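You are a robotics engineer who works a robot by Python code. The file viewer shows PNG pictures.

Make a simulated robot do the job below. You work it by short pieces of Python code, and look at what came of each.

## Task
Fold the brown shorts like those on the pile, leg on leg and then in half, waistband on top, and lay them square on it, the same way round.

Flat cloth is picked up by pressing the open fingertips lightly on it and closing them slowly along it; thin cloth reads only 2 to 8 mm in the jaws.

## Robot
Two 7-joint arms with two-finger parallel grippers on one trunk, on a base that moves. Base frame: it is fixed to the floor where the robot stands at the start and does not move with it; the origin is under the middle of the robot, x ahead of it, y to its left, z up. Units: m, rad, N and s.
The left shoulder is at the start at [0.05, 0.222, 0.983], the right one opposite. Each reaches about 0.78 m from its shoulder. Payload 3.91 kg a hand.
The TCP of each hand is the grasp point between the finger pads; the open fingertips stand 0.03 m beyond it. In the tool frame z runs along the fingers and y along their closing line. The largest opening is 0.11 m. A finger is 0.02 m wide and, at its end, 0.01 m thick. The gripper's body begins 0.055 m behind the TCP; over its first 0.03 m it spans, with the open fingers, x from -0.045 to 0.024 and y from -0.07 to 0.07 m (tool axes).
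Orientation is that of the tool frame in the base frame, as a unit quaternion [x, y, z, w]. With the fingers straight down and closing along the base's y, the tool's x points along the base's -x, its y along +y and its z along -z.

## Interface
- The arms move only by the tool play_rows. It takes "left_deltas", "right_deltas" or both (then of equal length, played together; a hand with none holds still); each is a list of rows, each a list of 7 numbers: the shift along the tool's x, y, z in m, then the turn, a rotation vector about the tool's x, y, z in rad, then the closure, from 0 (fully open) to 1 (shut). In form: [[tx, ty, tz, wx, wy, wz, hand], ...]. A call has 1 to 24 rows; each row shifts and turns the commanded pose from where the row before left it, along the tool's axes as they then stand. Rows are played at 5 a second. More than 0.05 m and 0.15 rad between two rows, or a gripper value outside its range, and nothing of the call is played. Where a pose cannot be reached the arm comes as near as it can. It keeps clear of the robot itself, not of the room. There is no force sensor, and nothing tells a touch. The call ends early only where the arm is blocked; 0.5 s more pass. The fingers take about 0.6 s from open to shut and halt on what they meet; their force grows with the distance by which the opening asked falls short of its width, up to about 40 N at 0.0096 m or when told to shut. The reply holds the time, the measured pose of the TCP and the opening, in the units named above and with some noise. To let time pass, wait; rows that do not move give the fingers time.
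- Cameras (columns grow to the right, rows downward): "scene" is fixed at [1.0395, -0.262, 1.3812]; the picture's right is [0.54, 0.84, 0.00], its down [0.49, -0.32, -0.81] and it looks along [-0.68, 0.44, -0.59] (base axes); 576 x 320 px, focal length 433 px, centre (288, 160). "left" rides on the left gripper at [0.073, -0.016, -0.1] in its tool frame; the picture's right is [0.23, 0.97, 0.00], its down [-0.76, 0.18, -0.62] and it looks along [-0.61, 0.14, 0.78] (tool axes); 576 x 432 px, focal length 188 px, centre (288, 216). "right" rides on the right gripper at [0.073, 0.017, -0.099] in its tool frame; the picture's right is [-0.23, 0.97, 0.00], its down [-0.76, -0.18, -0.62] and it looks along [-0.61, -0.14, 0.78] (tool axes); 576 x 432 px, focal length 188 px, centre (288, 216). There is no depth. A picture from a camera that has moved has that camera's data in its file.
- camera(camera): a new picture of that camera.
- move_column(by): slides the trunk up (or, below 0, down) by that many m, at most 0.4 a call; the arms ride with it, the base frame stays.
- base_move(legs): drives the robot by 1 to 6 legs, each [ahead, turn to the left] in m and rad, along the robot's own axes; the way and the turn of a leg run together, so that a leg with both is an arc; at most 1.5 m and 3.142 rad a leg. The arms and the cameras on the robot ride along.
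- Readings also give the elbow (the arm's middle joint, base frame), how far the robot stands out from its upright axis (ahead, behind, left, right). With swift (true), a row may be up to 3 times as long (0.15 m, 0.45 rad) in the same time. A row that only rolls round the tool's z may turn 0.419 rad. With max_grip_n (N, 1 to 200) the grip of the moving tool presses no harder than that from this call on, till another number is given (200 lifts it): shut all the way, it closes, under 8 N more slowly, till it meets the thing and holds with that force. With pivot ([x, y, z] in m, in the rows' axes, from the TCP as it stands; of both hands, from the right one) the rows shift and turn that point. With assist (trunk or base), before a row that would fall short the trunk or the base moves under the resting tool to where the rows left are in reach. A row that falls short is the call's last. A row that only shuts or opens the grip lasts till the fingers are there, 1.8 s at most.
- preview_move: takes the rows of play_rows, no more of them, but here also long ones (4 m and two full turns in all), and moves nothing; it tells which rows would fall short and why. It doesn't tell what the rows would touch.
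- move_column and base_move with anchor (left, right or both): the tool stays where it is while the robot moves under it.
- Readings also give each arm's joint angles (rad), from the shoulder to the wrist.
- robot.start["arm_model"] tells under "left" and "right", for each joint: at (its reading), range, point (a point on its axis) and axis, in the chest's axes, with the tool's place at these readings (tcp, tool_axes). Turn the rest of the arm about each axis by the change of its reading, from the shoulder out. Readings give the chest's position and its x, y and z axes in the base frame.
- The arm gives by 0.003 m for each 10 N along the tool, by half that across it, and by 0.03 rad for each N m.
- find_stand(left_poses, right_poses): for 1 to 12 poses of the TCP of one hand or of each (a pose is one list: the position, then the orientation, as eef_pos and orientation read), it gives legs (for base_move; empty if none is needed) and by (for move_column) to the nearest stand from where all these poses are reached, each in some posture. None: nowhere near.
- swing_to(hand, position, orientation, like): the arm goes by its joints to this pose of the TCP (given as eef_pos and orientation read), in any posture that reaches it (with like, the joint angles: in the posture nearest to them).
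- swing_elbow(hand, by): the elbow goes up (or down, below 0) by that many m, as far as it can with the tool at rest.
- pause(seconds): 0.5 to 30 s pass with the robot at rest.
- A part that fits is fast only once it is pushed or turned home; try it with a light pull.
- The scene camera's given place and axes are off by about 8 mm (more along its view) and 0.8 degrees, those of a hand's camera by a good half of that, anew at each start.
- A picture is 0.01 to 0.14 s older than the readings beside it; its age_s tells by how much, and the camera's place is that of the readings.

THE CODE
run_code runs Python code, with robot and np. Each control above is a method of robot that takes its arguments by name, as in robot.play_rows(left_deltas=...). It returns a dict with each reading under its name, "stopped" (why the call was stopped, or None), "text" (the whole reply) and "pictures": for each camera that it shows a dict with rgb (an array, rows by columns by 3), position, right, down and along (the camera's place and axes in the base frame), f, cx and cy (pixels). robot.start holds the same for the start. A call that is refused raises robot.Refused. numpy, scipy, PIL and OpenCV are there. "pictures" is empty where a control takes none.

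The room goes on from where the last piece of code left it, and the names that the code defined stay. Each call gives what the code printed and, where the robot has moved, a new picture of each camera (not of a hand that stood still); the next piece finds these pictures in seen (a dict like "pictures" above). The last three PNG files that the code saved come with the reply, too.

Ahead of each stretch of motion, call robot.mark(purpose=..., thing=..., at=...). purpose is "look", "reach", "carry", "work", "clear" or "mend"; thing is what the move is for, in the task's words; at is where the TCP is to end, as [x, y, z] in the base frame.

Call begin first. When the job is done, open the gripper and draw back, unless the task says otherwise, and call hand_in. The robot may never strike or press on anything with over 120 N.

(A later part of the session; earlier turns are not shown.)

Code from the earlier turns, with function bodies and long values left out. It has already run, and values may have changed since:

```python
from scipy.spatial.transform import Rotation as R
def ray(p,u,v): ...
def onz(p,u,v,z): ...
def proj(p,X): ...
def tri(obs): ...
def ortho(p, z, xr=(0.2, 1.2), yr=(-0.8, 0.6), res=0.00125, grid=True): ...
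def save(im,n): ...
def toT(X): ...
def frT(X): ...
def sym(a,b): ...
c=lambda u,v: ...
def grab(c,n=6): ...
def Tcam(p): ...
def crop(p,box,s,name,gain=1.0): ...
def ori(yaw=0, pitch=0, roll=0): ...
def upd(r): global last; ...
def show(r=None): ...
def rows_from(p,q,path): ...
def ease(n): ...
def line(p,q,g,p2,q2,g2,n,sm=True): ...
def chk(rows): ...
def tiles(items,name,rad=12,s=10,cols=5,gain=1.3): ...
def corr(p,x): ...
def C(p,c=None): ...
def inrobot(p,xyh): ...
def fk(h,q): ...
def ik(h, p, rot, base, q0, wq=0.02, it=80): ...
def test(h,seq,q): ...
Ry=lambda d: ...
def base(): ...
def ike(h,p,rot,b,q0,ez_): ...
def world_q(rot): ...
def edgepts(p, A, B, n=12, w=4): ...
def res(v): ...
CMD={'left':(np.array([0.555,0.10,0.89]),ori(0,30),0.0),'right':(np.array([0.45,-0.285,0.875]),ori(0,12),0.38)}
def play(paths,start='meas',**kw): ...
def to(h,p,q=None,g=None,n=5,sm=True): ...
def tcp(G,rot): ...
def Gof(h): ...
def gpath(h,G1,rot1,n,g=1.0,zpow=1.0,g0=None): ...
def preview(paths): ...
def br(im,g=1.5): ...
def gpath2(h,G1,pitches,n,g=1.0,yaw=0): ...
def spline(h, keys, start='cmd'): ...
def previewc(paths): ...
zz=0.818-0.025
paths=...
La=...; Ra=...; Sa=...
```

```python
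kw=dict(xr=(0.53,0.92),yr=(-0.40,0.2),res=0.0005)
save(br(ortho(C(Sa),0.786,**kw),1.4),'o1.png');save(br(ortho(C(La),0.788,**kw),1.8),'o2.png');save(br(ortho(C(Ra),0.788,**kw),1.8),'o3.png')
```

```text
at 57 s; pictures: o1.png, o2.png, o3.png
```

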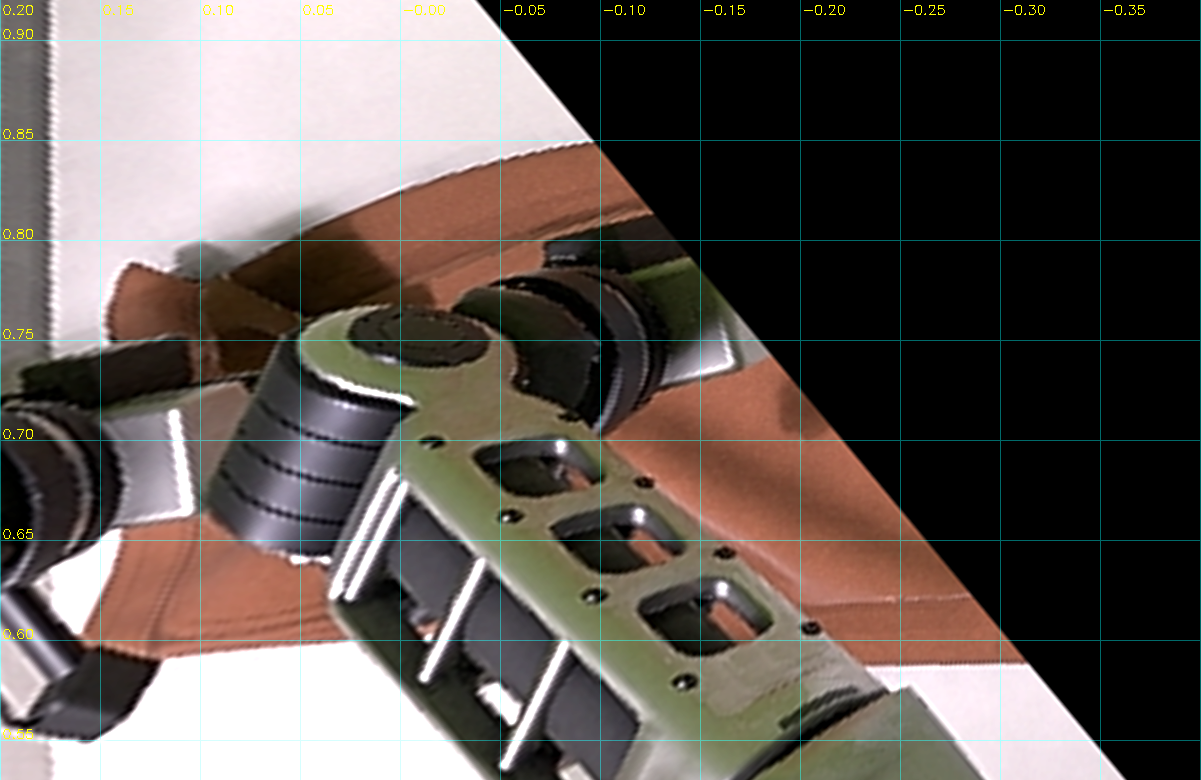

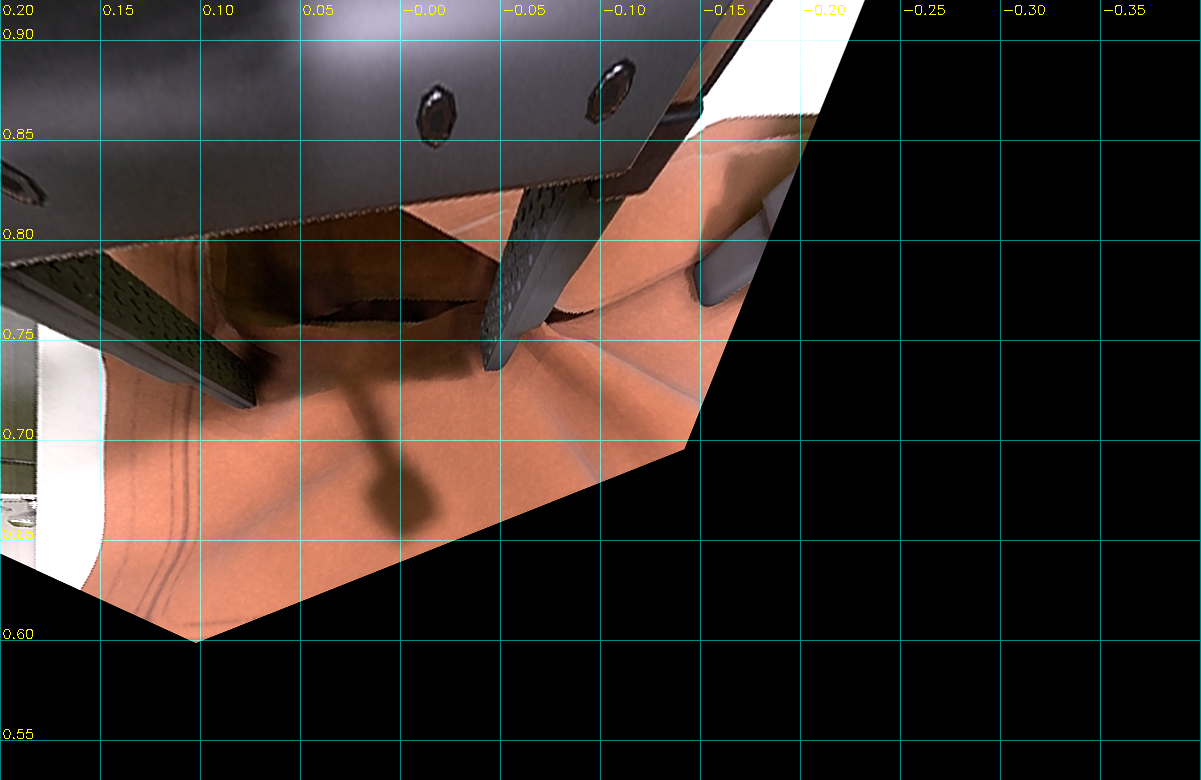

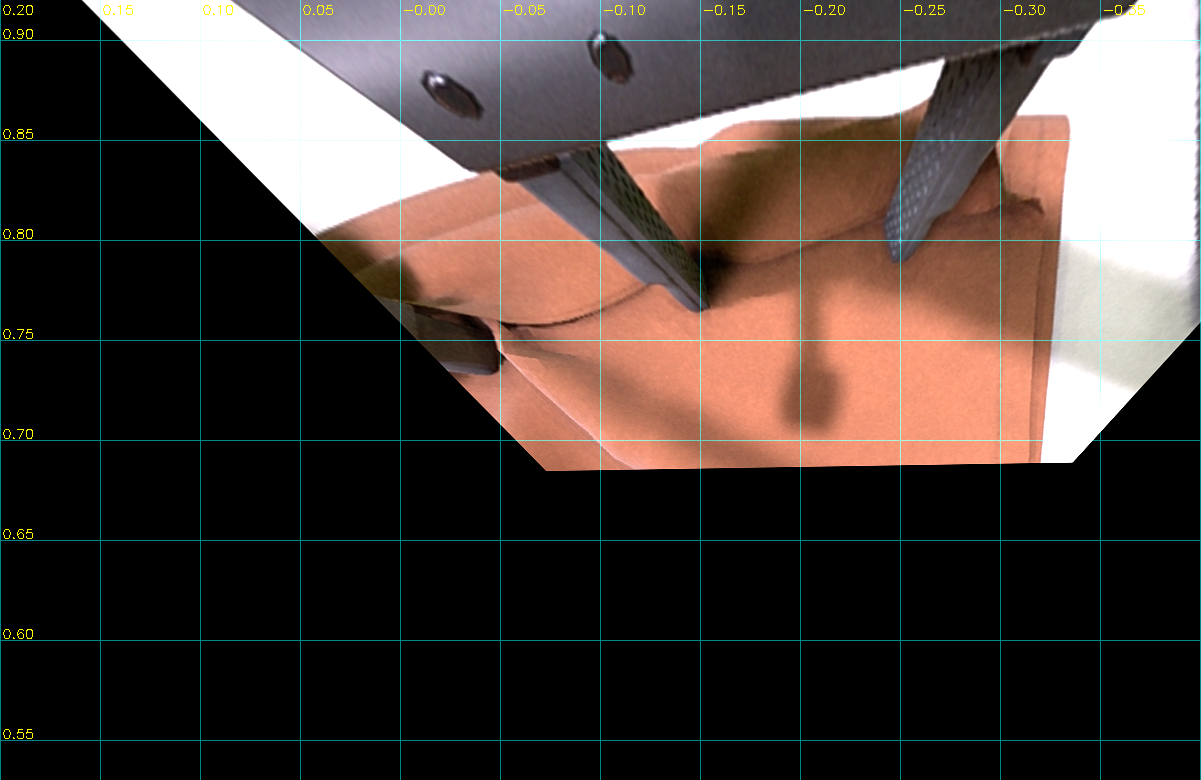

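```python
paths={'left':spline('left',[([0.735,0.015,zz+0.009],ori(9,0),0.0,2),([0.835,0.012,zz+0.008],ori(18,0),0.0,9)]),
       'right':spline('right',[([0.796,-0.198,zz+0.0003],ori(14,0),0.17,2),([0.885,-0.208,zz+0.0005],ori(8,0),0.17,9)])}
if previewc(paths):
    play(paths,start='cmd'); show()
    La=grab('left',4);La['cam']='left';Ra=grab('right',4);Ra['cam']='right';Sa=grab('scene',4);Sa['cam']='scene'
    crop(La,(60,30,460,260),3,'f1.png',1.8);crop(Ra,(130,30,530,260),3,'f2.png',1.8)
    crop(Sa,(200,120,576,320),3,'f.png',1.5)
```

```text
every row is in reach
  left resid mm [ 0.1 -0.5 -0.3] deg [-0.12  0.34 -0.14] open 0.1094
  right resid mm [-1.8  0.7  0.1] deg [ 0.1  -0.12 -0.01] open 0.0908
t 59.8 stopped None base [ 0.3094 -0.1598] -0.004 chest z 1.0826
  left [0.8351 0.0115 0.8257] ypr [17.9 -0.4 -0. ] open 0.1094 elbow [0.6263 0.1914 1.098 ] q [1.655, 0.515, -1.943, 1.328, 1.73, -1.274, 1.089]
  right [ 0.8832 -0.2073  0.8186] ypr [8.  0.1 0.1] open 0.0908 elbow [ 0.6539 -0.3723  1.068 ] q [1.541, 0.028, -1.864, 0.744, -1.372, 1.347, -2.588]
at 60 s; pictures: scene, right, left, f1.png, f2.png, f.png
```

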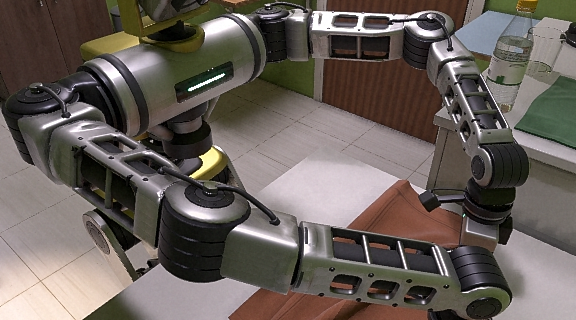

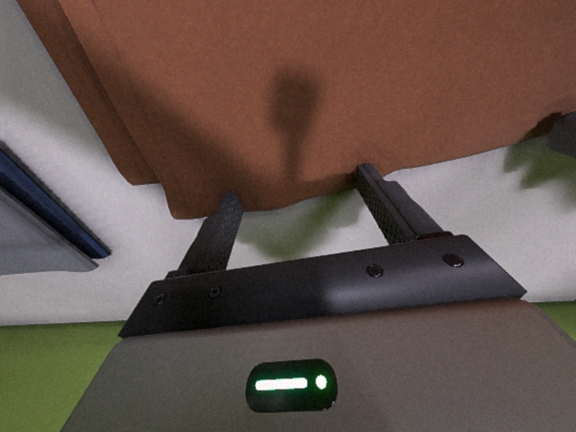

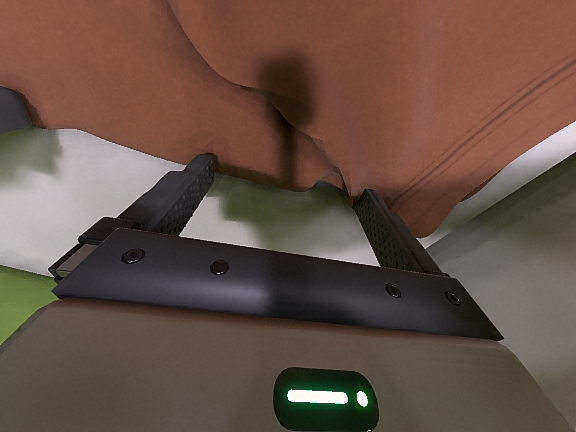

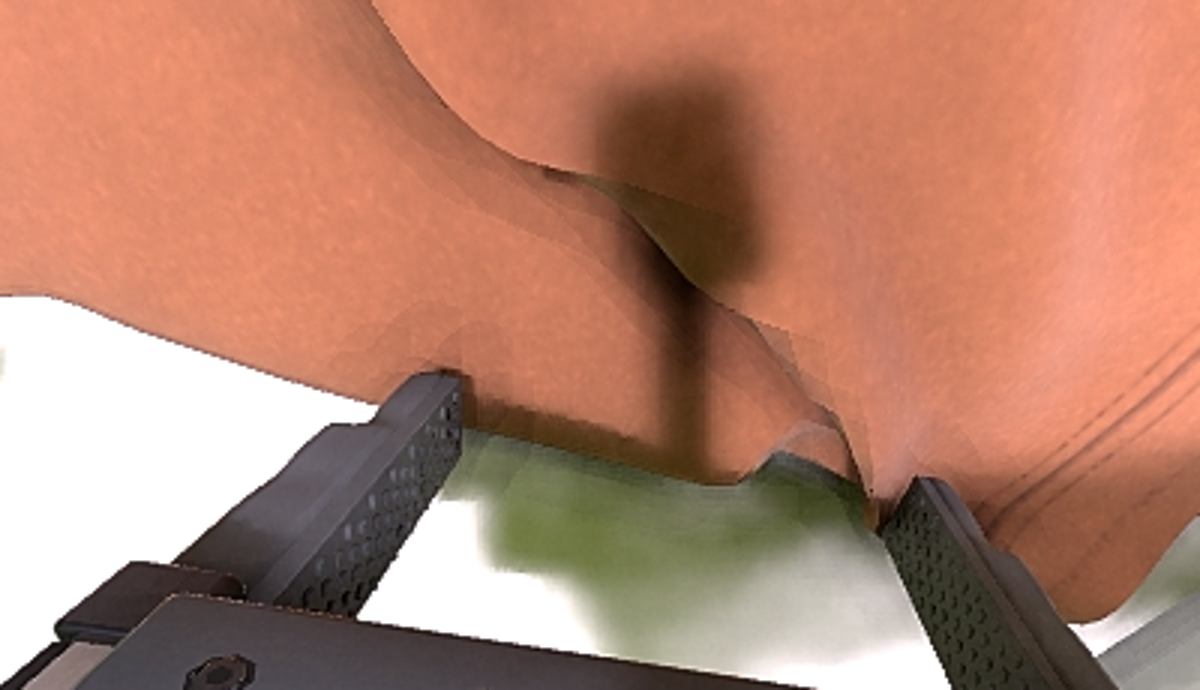

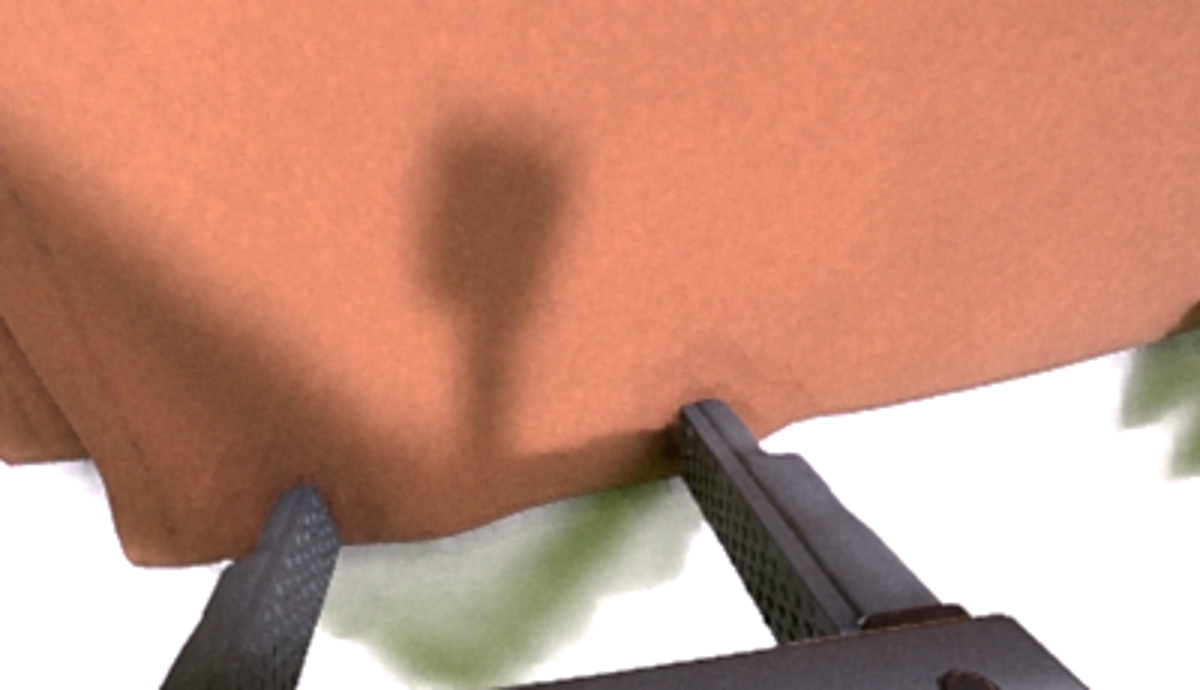

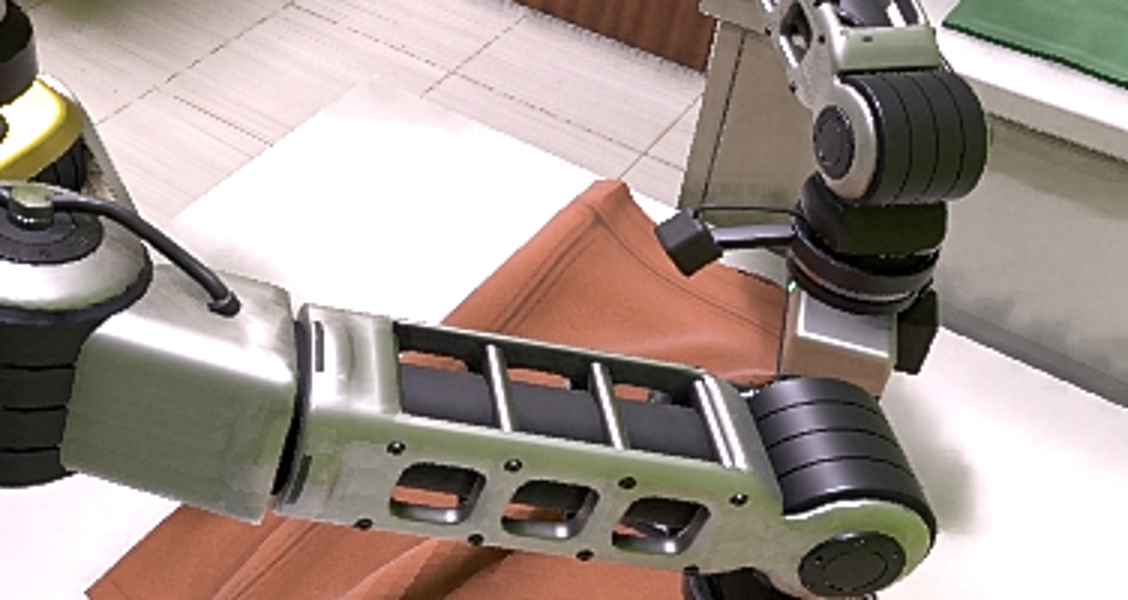

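```python
robot.mark(purpose="clear",thing="brown shorts",at=frT([0.70,0.03,0.97]).tolist())
paths={'left':spline('left',[([0.835,0.012,0.845],ori(16,0),0.0,2),([0.70,0.03,0.945],ori(0,0),0.0,6)]),
       'right':spline('right',[([0.883,-0.21,0.835],ori(8,2),0.17,2),([0.72,-0.25,0.945],ori(0,0),0.17,6)])}
if previewc(paths):
    play(paths,start='cmd'); show()
    La=grab('left',8);La['cam']='left';Ra=grab('right',8);Ra['cam']='right';Sa=grab('scene',4);Sa['cam']='scene'
    kw=dict(xr=(0.55,0.95),yr=(-0.40,0.2),res=0.0005)
    save(br(ortho(C(La),0.787,**kw),1.6),'o1.png');save(br(ortho(C(Ra),0.787,**kw),1.6),'o2.png')
    crop(Sa,(200,120,576,320),3,'f.png',1.5)
```

```text
every row is in reach
  left resid mm [ 0.2  0.2 -0.3] deg [-0.24 -0.08  0.08] open 0.1094
  right resid mm [-0.5 -0.1 -0.2] deg [ 0.1  -0.13  0.3 ] open 0.0908
t 62.1 stopped None base [ 0.3095 -0.1598] -0.004 chest z 1.0828
  left [0.7002 0.0302 0.9697] ypr [ 0.1  0.1 -0.2] open 0.1094 elbow [0.548  0.2765 1.167 ] q [2.016, 0.867, -1.843, 1.991, 1.861, -1.522, 1.086]
  right [ 0.7195 -0.2501  0.9698] ypr [0.3 0.1 0.1] open 0.0908 elbow [ 0.6026 -0.5135  1.185 ] q [1.979, 0.518, -1.813, 1.806, -1.236, 1.457, -1.925]
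at 62 s; pictures: scene, right, left, o1.png, o2.png, f.png
```

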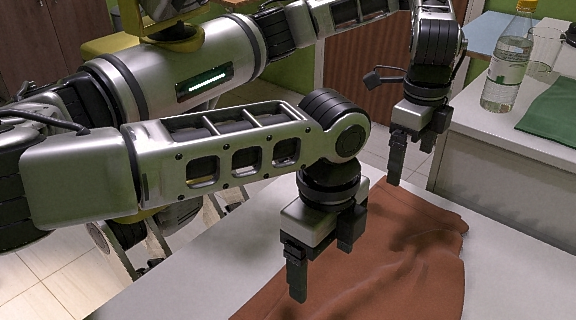

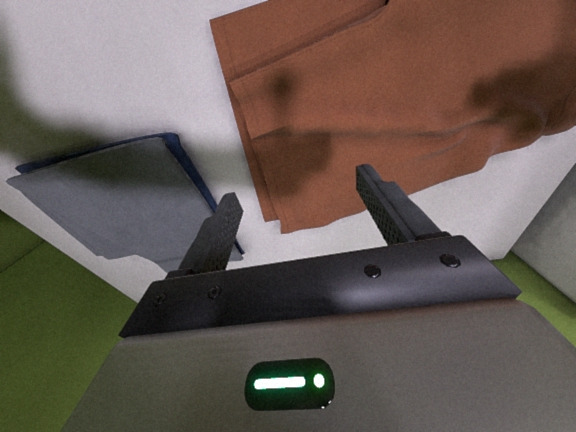

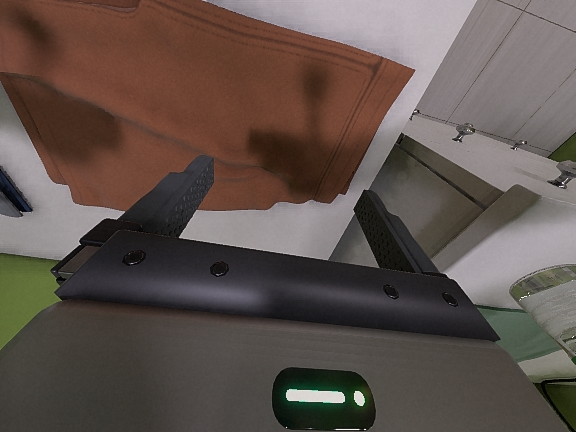

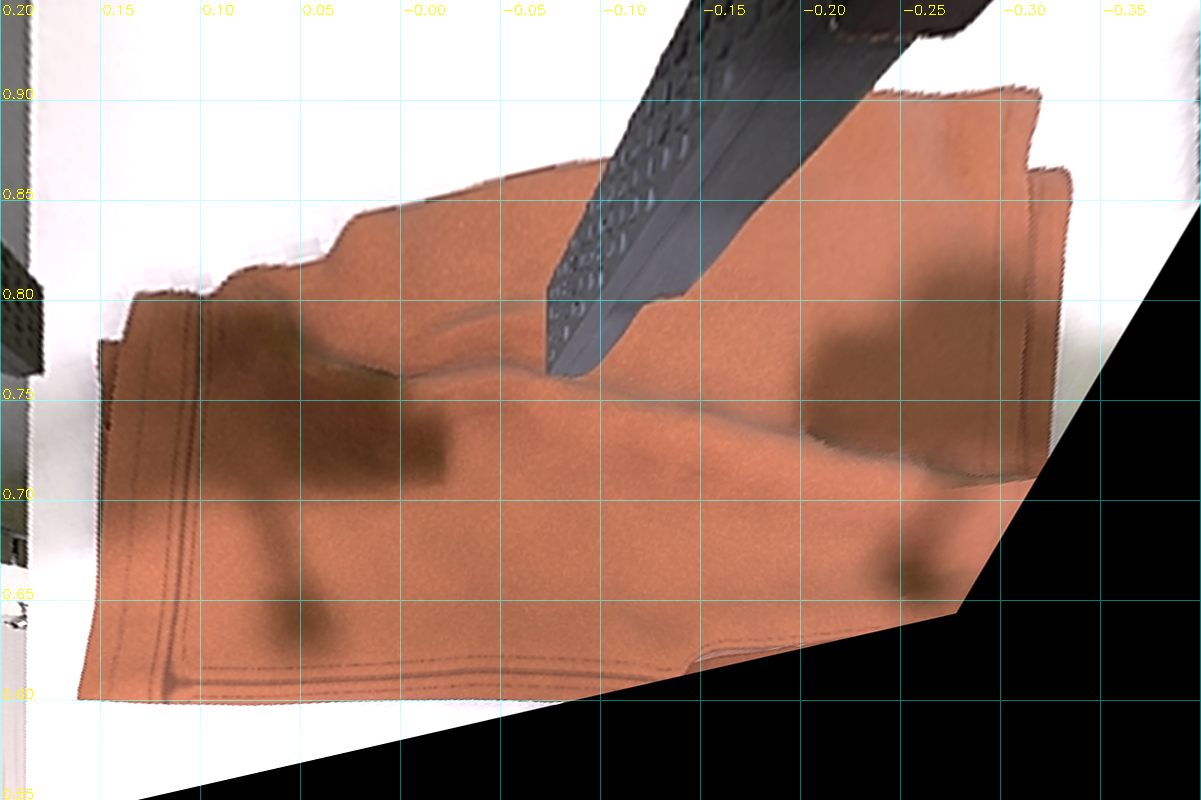

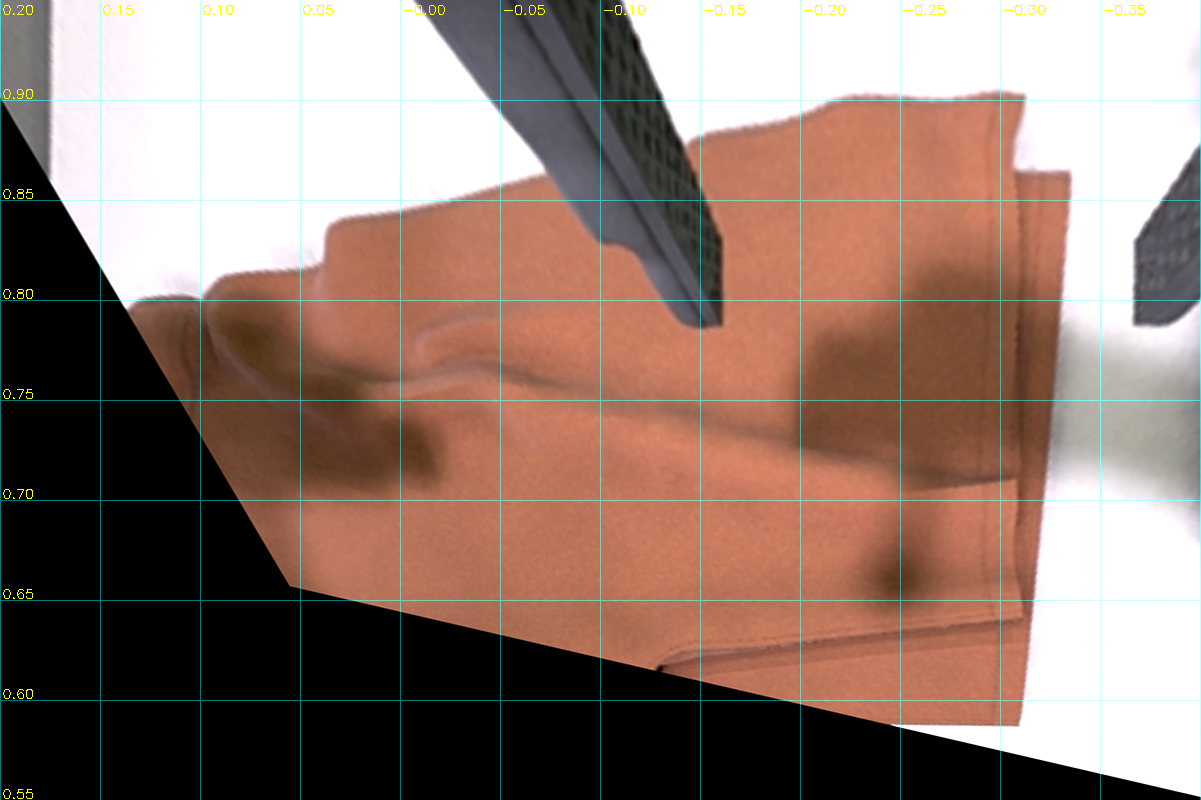

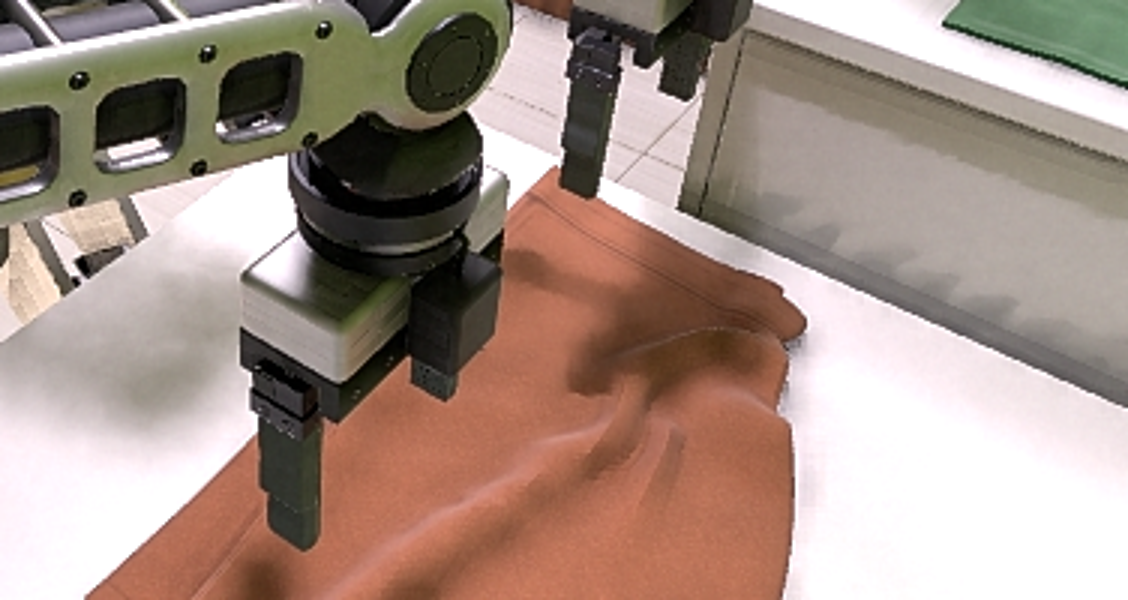

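```python
def emul(G,rot,bnew):
    # pose that, from the present stand, equals (G,rot) from the stand bnew
    b=base(); Rn=R.from_euler('z',b[2]-bnew[2])
    return Rn.apply(np.array(G)-[bnew[0],bnew[1],bnew[3]])+[b[0],b[1],b[3]],Rn*rot
def pair(c,yaw,pl,pr,roll,W=0.215):
    u=np.array([np.cos(np.radians(yaw)),np.sin(np.radians(yaw)),0]); Rr_=R.from_rotvec(u*np.radians(roll))
    return {'left':(np.array(c)-u*W/2,Rr_*ori(yaw,pl)),'right':(np.array(c)+u*W/2,Rr_*ori(yaw,pr))}
def plan(bn,p0,p1,rr,verbose=True):
    b=base()
    seq=[(pair([0.722,-0.097,0.85],-3,p0,p0,0,0.2),b),(pair([0.722,-0.097,0.79],-3,p0,p0,0,0.2),b),(pair([0.722,-0.097,0.94],-3,p0,p0,0),b),(pair([0.722,-0.097,1.085],-3,p0,p0,0),b),
         (pair([0.77,-0.34,1.085],-45,(p0+p1)/2,(p0+p1)/2,15),bn),(pair([0.86,-0.46,1.085],-70,p1,p1,35),bn),(pair([0.935,-0.535,1.075],-90,p1,p1,rr),bn),(pair([0.91,-0.535,1.02],-90,p1,p1,rr),bn),
         (pair([0.82,-0.535,0.93],-90,p1,p1,rr),bn),(pair([0.706,-0.535,0.828],-90,p1,p1,rr),bn),(pair([0.65,-0.535,0.85],-90,p1,p1,rr),bn)]
    paths={h:[] for h in CMD}
    for P_,bb in seq:
        for h in paths:
            G,rot=emul(*P_[h],bb); paths[h].append((tcp(G,rot),rot,0.4))
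    ok=previewc(paths)
    if verbose:
        for h in paths:
            q=np.array(last[h+'_joint angles'])
            for i,(P_,bb) in enumerate(seq):
                q,e,pts=ik(h,tcp(*P_[h]),P_[h][1],bb,q); print(h,i+1,'%.4f'%e,np.round(q,2),np.round(pts[3],2))
plan((0.271,-0.153,-0.35,1.083),8,20,55)
```

```text
every row is in reach
left 1 0.0000 [ 1.8   0.5  -1.86  2.29  1.46 -1.33  1.75] [0.63 0.19 1.14]
left 2 0.0000 [ 1.67  0.46 -1.98  2.25  1.26 -1.26  1.79] [0.63 0.18 1.1 ]
left 3 0.0000 [ 1.95  0.54 -1.64  2.28  1.76 -1.47  1.68] [0.61 0.2  1.18]
left 4 0.0000 [ 2.18  0.52 -1.4   2.02  2.12 -1.73  1.53] [0.58 0.19 1.24]
left 5 0.0000 [ 2.14  0.3  -1.57  1.64  1.78 -1.75  0.86] [0.65 0.02 1.24]
left 6 0.0000 [ 2.08  0.09 -1.75  1.24  1.43 -1.41  0.17] [ 0.64 -0.05  1.23]
left 7 0.0000 [ 1.92 -0.07 -1.87  0.81  1.22 -0.93 -0.29] [ 0.64 -0.09  1.18]
left 8 0.0000 [ 1.88 -0.02 -1.93  1.03  1.07 -0.93 -0.04] [ 0.65 -0.08  1.17]
left 9 0.0000 [ 1.8  -0.02 -2.    1.41  0.79 -1.11  0.39] [ 0.66 -0.08  1.14]
left 10 0.0000 [ 1.62 -0.18 -2.09  1.58  0.6  -1.36  0.73] [ 0.64 -0.13  1.09]
left 11 0.0000 [ 1.66 -0.25 -2.03  1.69  0.65 -1.52  0.78] [ 0.63 -0.14  1.1 ]
right 1 0.0000 [ 1.73 -0.06 -1.91  1.12 -1.4   1.29 -1.94] [ 0.65 -0.35  1.12]
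right 2 0.0000 [ 1.62 -0.09 -1.97  1.08 -1.46  1.19 -1.93] [ 0.65 -0.34  1.09]
right 3 0.0000 [ 1.87 -0.07 -1.81  1.04 -1.31  1.44 -2.02] [ 0.64 -0.34  1.16]
right 4 0.0000 [ 2.07 -0.19 -1.69  0.68 -1.21  1.73 -2.21] [ 0.61 -0.31  1.22]
right 5 0.0000 [ 2.    0.05 -1.73  0.64 -1.28  1.49 -2.08] [ 0.5  -0.47  1.2 ]
right 6 0.0000 [ 1.94  0.25 -1.8   0.64 -1.43  1.11 -1.74] [ 0.48 -0.52  1.19]
right 7 0.0000 [ 1.86  0.28 -1.91  0.6  -1.66  0.74 -1.25] [ 0.48 -0.53  1.16]
right 8 0.0000 [ 1.85  0.44 -1.99  0.94 -1.89  0.67 -0.93] [ 0.46 -0.57  1.15]
right 9 0.0000 [ 1.75  0.78 -1.96  1.5  -2.42  0.74 -0.49] [ 0.38 -0.64  1.12]
right 10 0.0020 [ 0.59  0.99 -0.79  1.87 -2.83  0.92 -0.81] [ 0.26 -0.64  0.95]
right 11 0.0000 [ 0.48  1.21 -0.74  2.08 -2.83  0.92 -0.68] [ 0.21 -0.66  0.99]
at 62 s; pictures: scene
```

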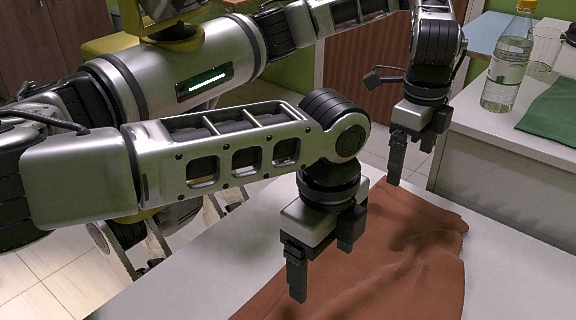

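```python
robot.mark(purpose="reach",thing="middle line of the brown shorts",at=frT([0.62,-0.088,0.815]).tolist())
g62=1-0.062/0.11; g66=1-0.066/0.11
paths={'left':spline('left',[([0.655,-0.01,0.90],ori(-1,2),0.2,3),([0.642,-0.088,0.825],ori(-3,5),g62,5)]),
       'right':spline('right',[([0.81,-0.20,0.90],ori(-1,2),0.3,3),([0.828,-0.099,0.825],ori(-3,5),g66,5)])}
if previewc(paths):
    play(paths,start='cmd'); show()
    La=grab('left',6);La['cam']='left';Ra=grab('right',6);Ra['cam']='right'
    kw=dict(xr=(0.55,0.95),yr=(-0.36,0.2),res=0.0005)
    save(br(ortho(C(La),0.788,**kw),1.6),'o1.png');save(br(ortho(C(Ra),0.788,**kw),1.6),'o2.png')
    crop(Ra,(130,30,530,260),3,'f2.png',1.8)
```

```text
every row is in reach
  left resid mm [ 0.9 -0.2 -0.4] deg [ 0.2   0.11 -0.03] open 0.0623
  right resid mm [-0.4  0.6 -0.2] deg [-0.06  0.04  0.3 ] open 0.0661
t 64.4 stopped None base [ 0.3094 -0.1598] -0.004 chest z 1.0837
  left [ 0.6407 -0.0881  0.8495] ypr [-3.   4.9  0.2] open 0.0623 elbow [0.6254 0.1854 1.132 ] q [1.777, 0.49, -1.946, 2.168, 1.478, -1.248, 1.621]
  right [ 0.8254 -0.0983  0.8497] ypr [-2.7  5.  -0.1] open 0.0661 elbow [ 0.6492 -0.33    1.098 ] q [1.639, -0.115, -1.885, 0.965, -1.407, 1.311, -2.037]
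at 64 s; pictures: scene, right, left, o1.png, o2.png, f2.png
```

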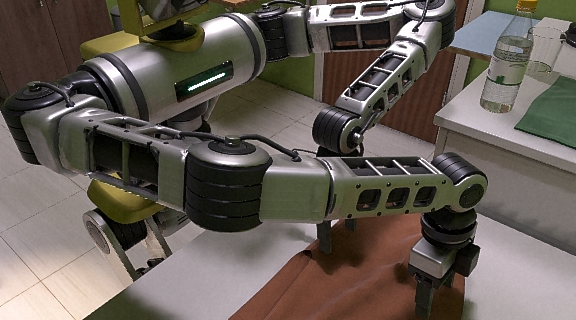

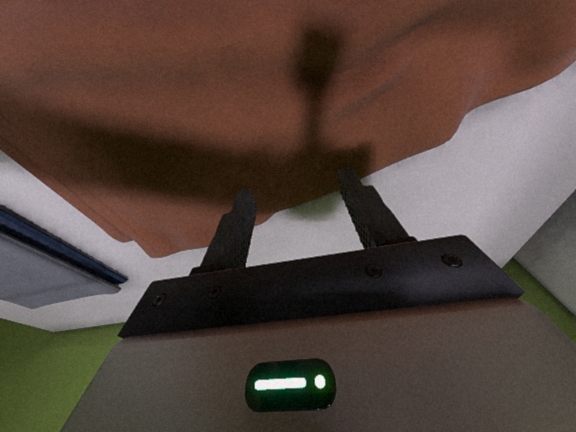

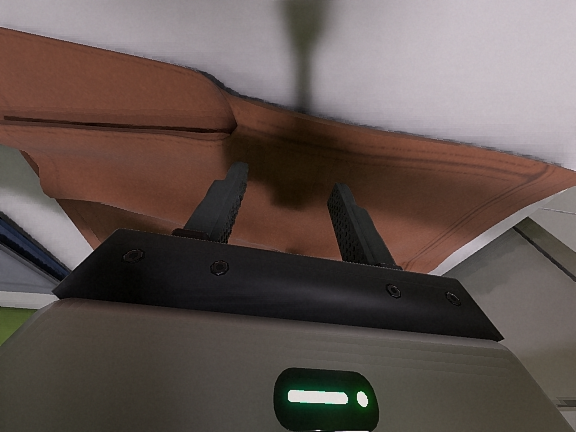

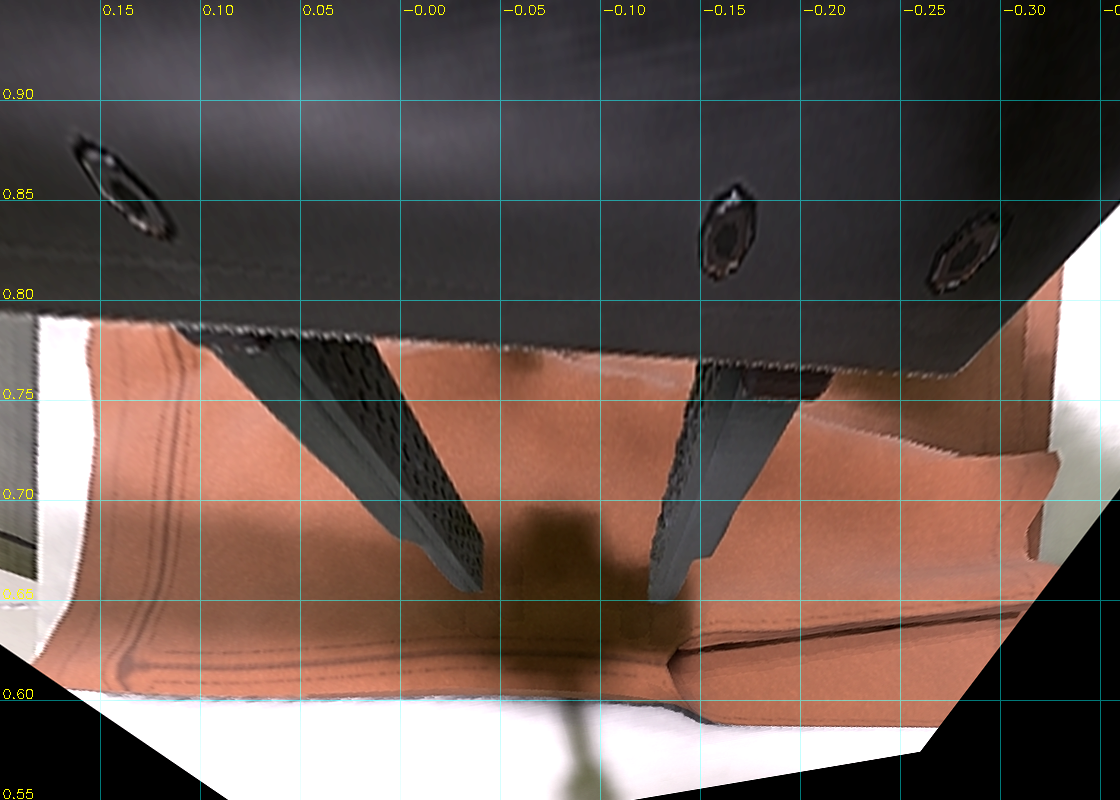

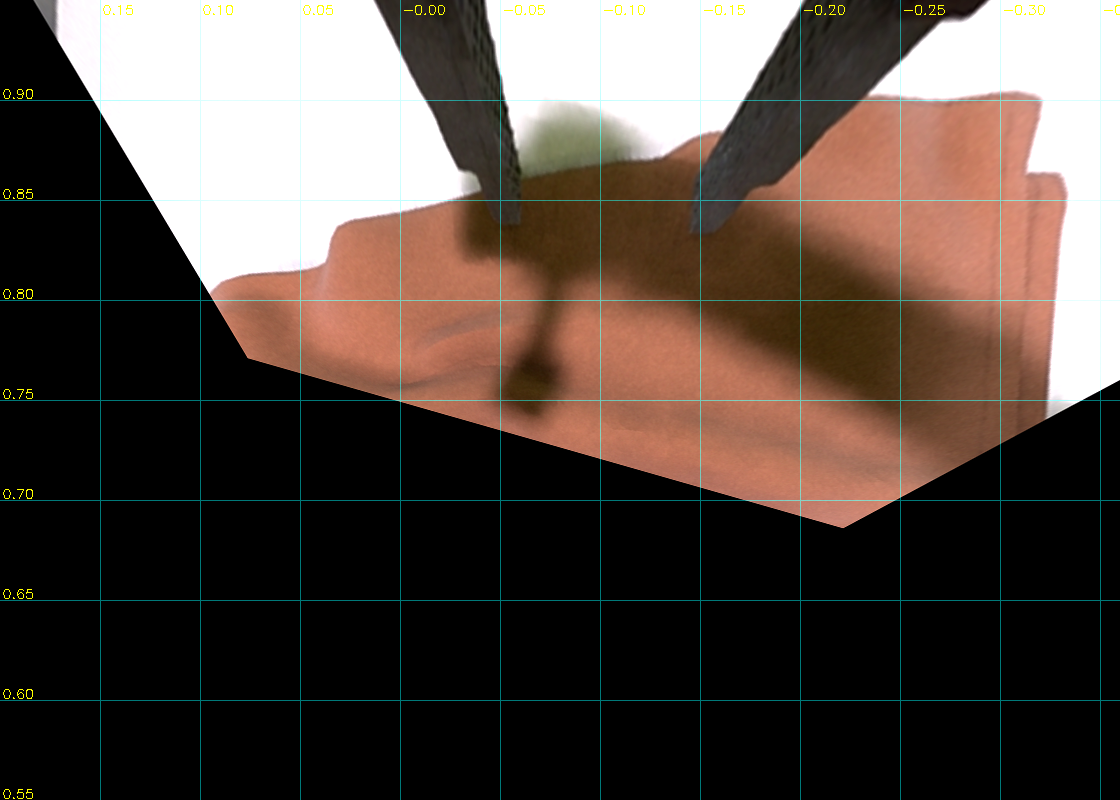

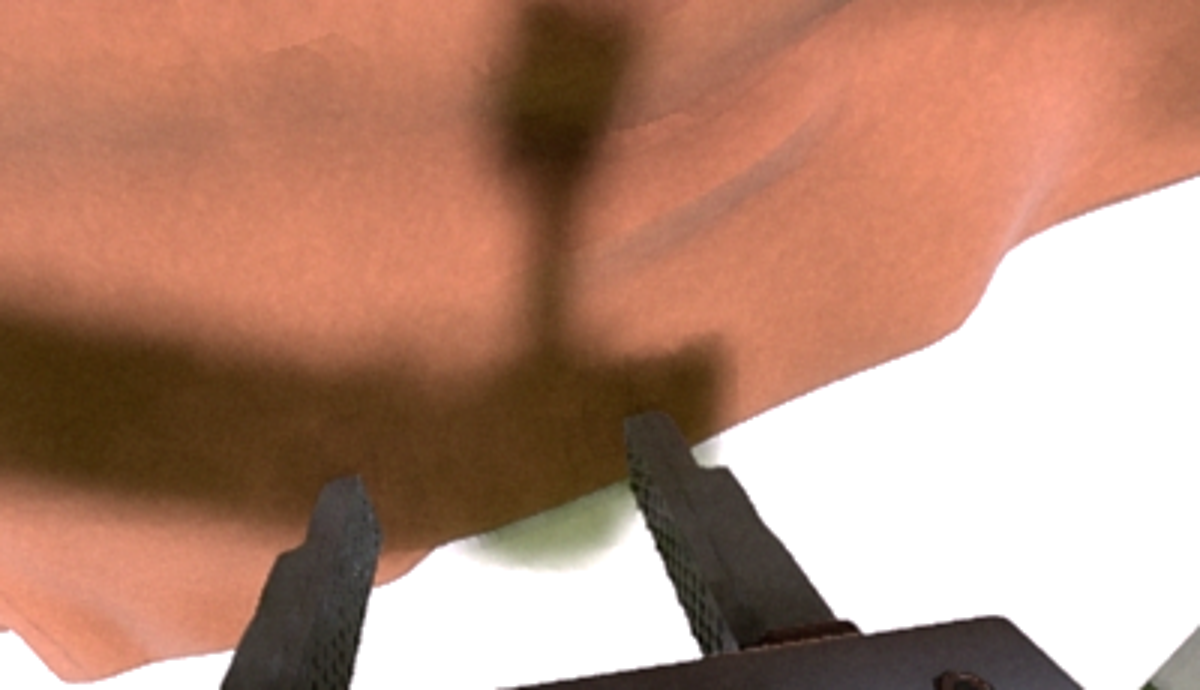

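```python
zc_=0.8144-0.0249
paths={'left':spline('left',[([0.640,-0.089,zc_+0.007],ori(-3,5),g62,3),([0.617,-0.088,zc_+0.005],ori(-3,5),g62,3),([0.615,-0.088,zc_],ori(-3,5),g62,2)]),
       'right':spline('right',[([0.827,-0.099,zc_+0.012],ori(-3,5),g66,3),([0.826,-0.099,zc_+0.004],ori(-3,5),g66,3),([0.826,-0.099,zc_],ori(-3,5),g66,2)])}
play(paths,start='cmd'); show()
La=grab('left',4);La['cam']='left';Ra=grab('right',4);Ra['cam']='right'
crop(La,(100,60,480,260),3,'f1.png',2.0);crop(Ra,(130,60,510,260),3,'f2.png',2.0)
```

```text
left resid mm [ 1.1 -1.   2. ] deg [ 0.26 -0.25 -0.03] open 0.0616
  right resid mm [-0.8  0.7  0.9] deg [-0.06  0.04  0.3 ] open 0.0661
t 66.5 stopped None base [ 0.3094 -0.1598] -0.004 chest z 1.0831
  left [ 0.6139 -0.0889  0.8164] ypr [-3.1  5.2  0.3] open 0.0616 elbow [0.6319 0.176  1.114 ] q [1.714, 0.457, -2.012, 2.231, 1.342, -1.215, 1.756]
  right [ 0.8231 -0.0981  0.8153] ypr [-2.7  5.  -0.1] open 0.0661 elbow [ 0.6492 -0.3269  1.078 ] q [1.576, -0.127, -1.915, 0.946, -1.44, 1.26, -2.033]
at 67 s; pictures: scene, right, left, f1.png, f2.png
```

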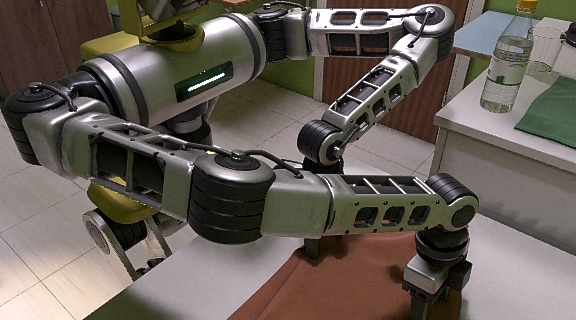

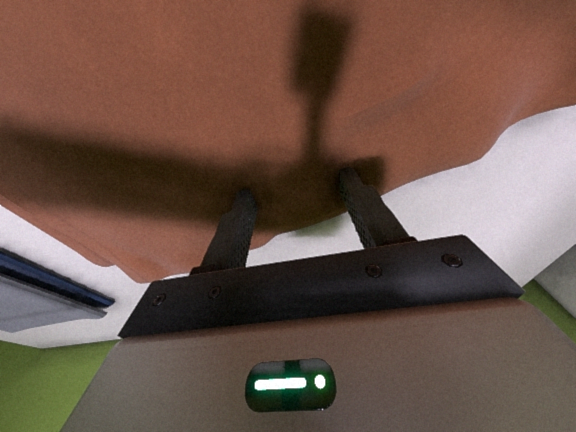

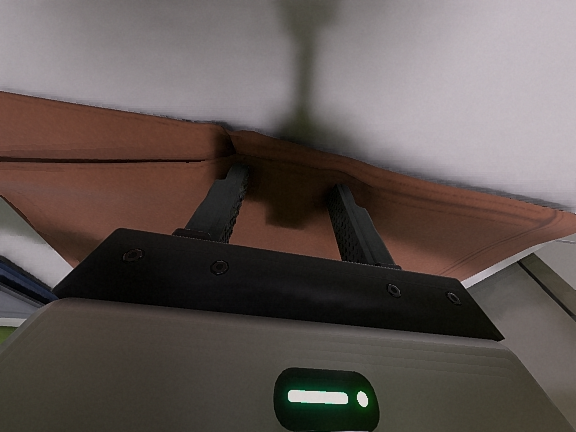

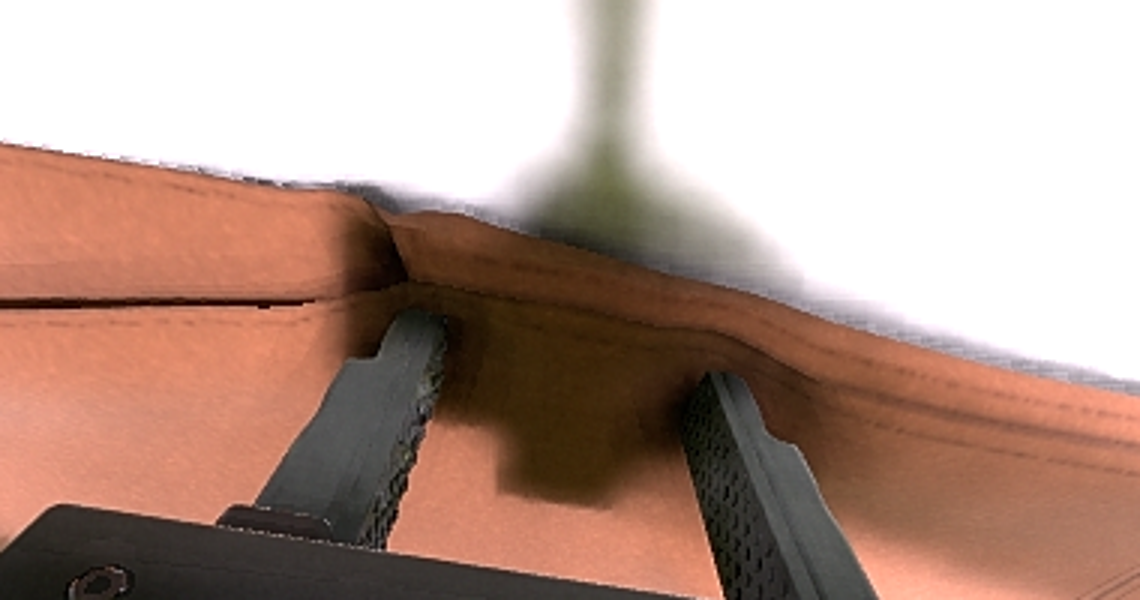

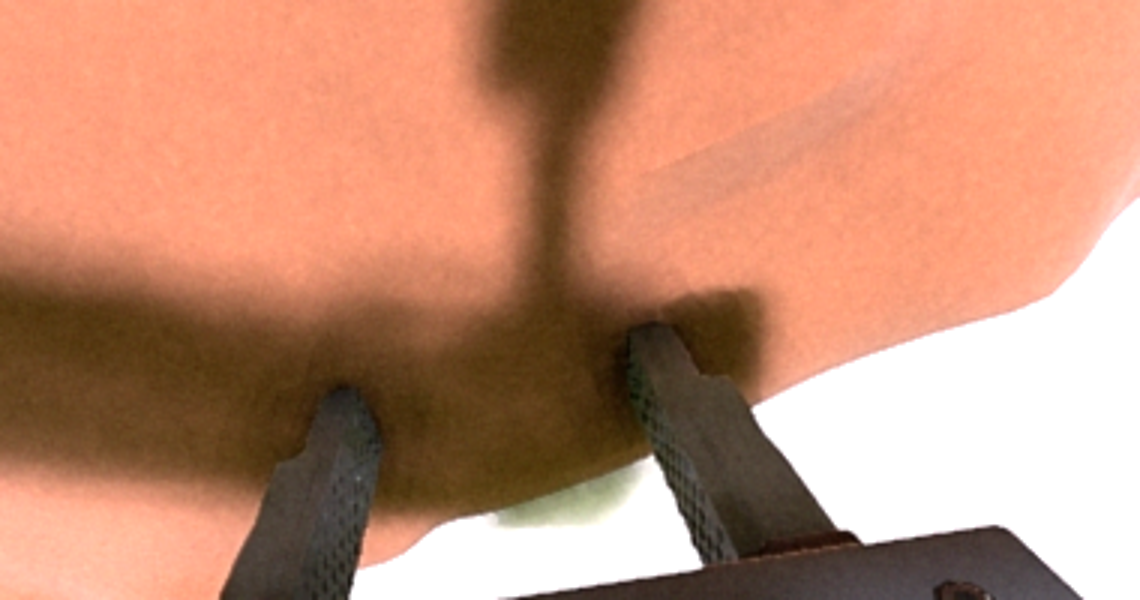

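```python
paths={}
for h,dz in (('left',-0.0003),('right',-0.0016)):
    p,q,g=CMD[h]; p1=p+[0,0,dz]
    paths[h]=[(p1,q,g)]+line(p1,q,g,p1,q,1.0,9,sm=False)+[(p1,q,1.0)]
play(paths,start='cmd'); show()
La=grab('left',4);La['cam']='left';Ra=grab('right',4);Ra['cam']='right';Sa=grab('scene',4);Sa['cam']='scene'
crop(La,(100,60,480,260),3,'f1.png',2.0);crop(Ra,(130,60,510,260),3,'f2.png',2.0);crop(Sa,(200,160,576,320),3,'f.png',1.5)
```

```text
left resid mm [0.6 0.2 3.3] deg [-0.02 -0.43  0.3 ] open 0.0087
  right resid mm [-1.2  1.3  4.4] deg [0.08 0.13 0.31] open 0.0072
t 75.5 stopped None base [ 0.3094 -0.1598] -0.004 chest z 1.083
  left [ 0.6135 -0.0877  0.8174] ypr [-2.7  5.4 -0. ] open 0.0087 elbow [0.6306 0.1785 1.114 ] q [1.714, 0.466, -2.011, 2.238, 1.339, -1.215, 1.761]
  right [ 0.8226 -0.0976  0.8172] ypr [-2.7  4.9  0.1] open 0.0072 elbow [ 0.6492 -0.3269  1.079 ] q [1.58, -0.126, -1.911, 0.946, -1.438, 1.262, -2.033]
at 76 s; pictures: scene, right, left, f1.png, f2.png, f.png
```

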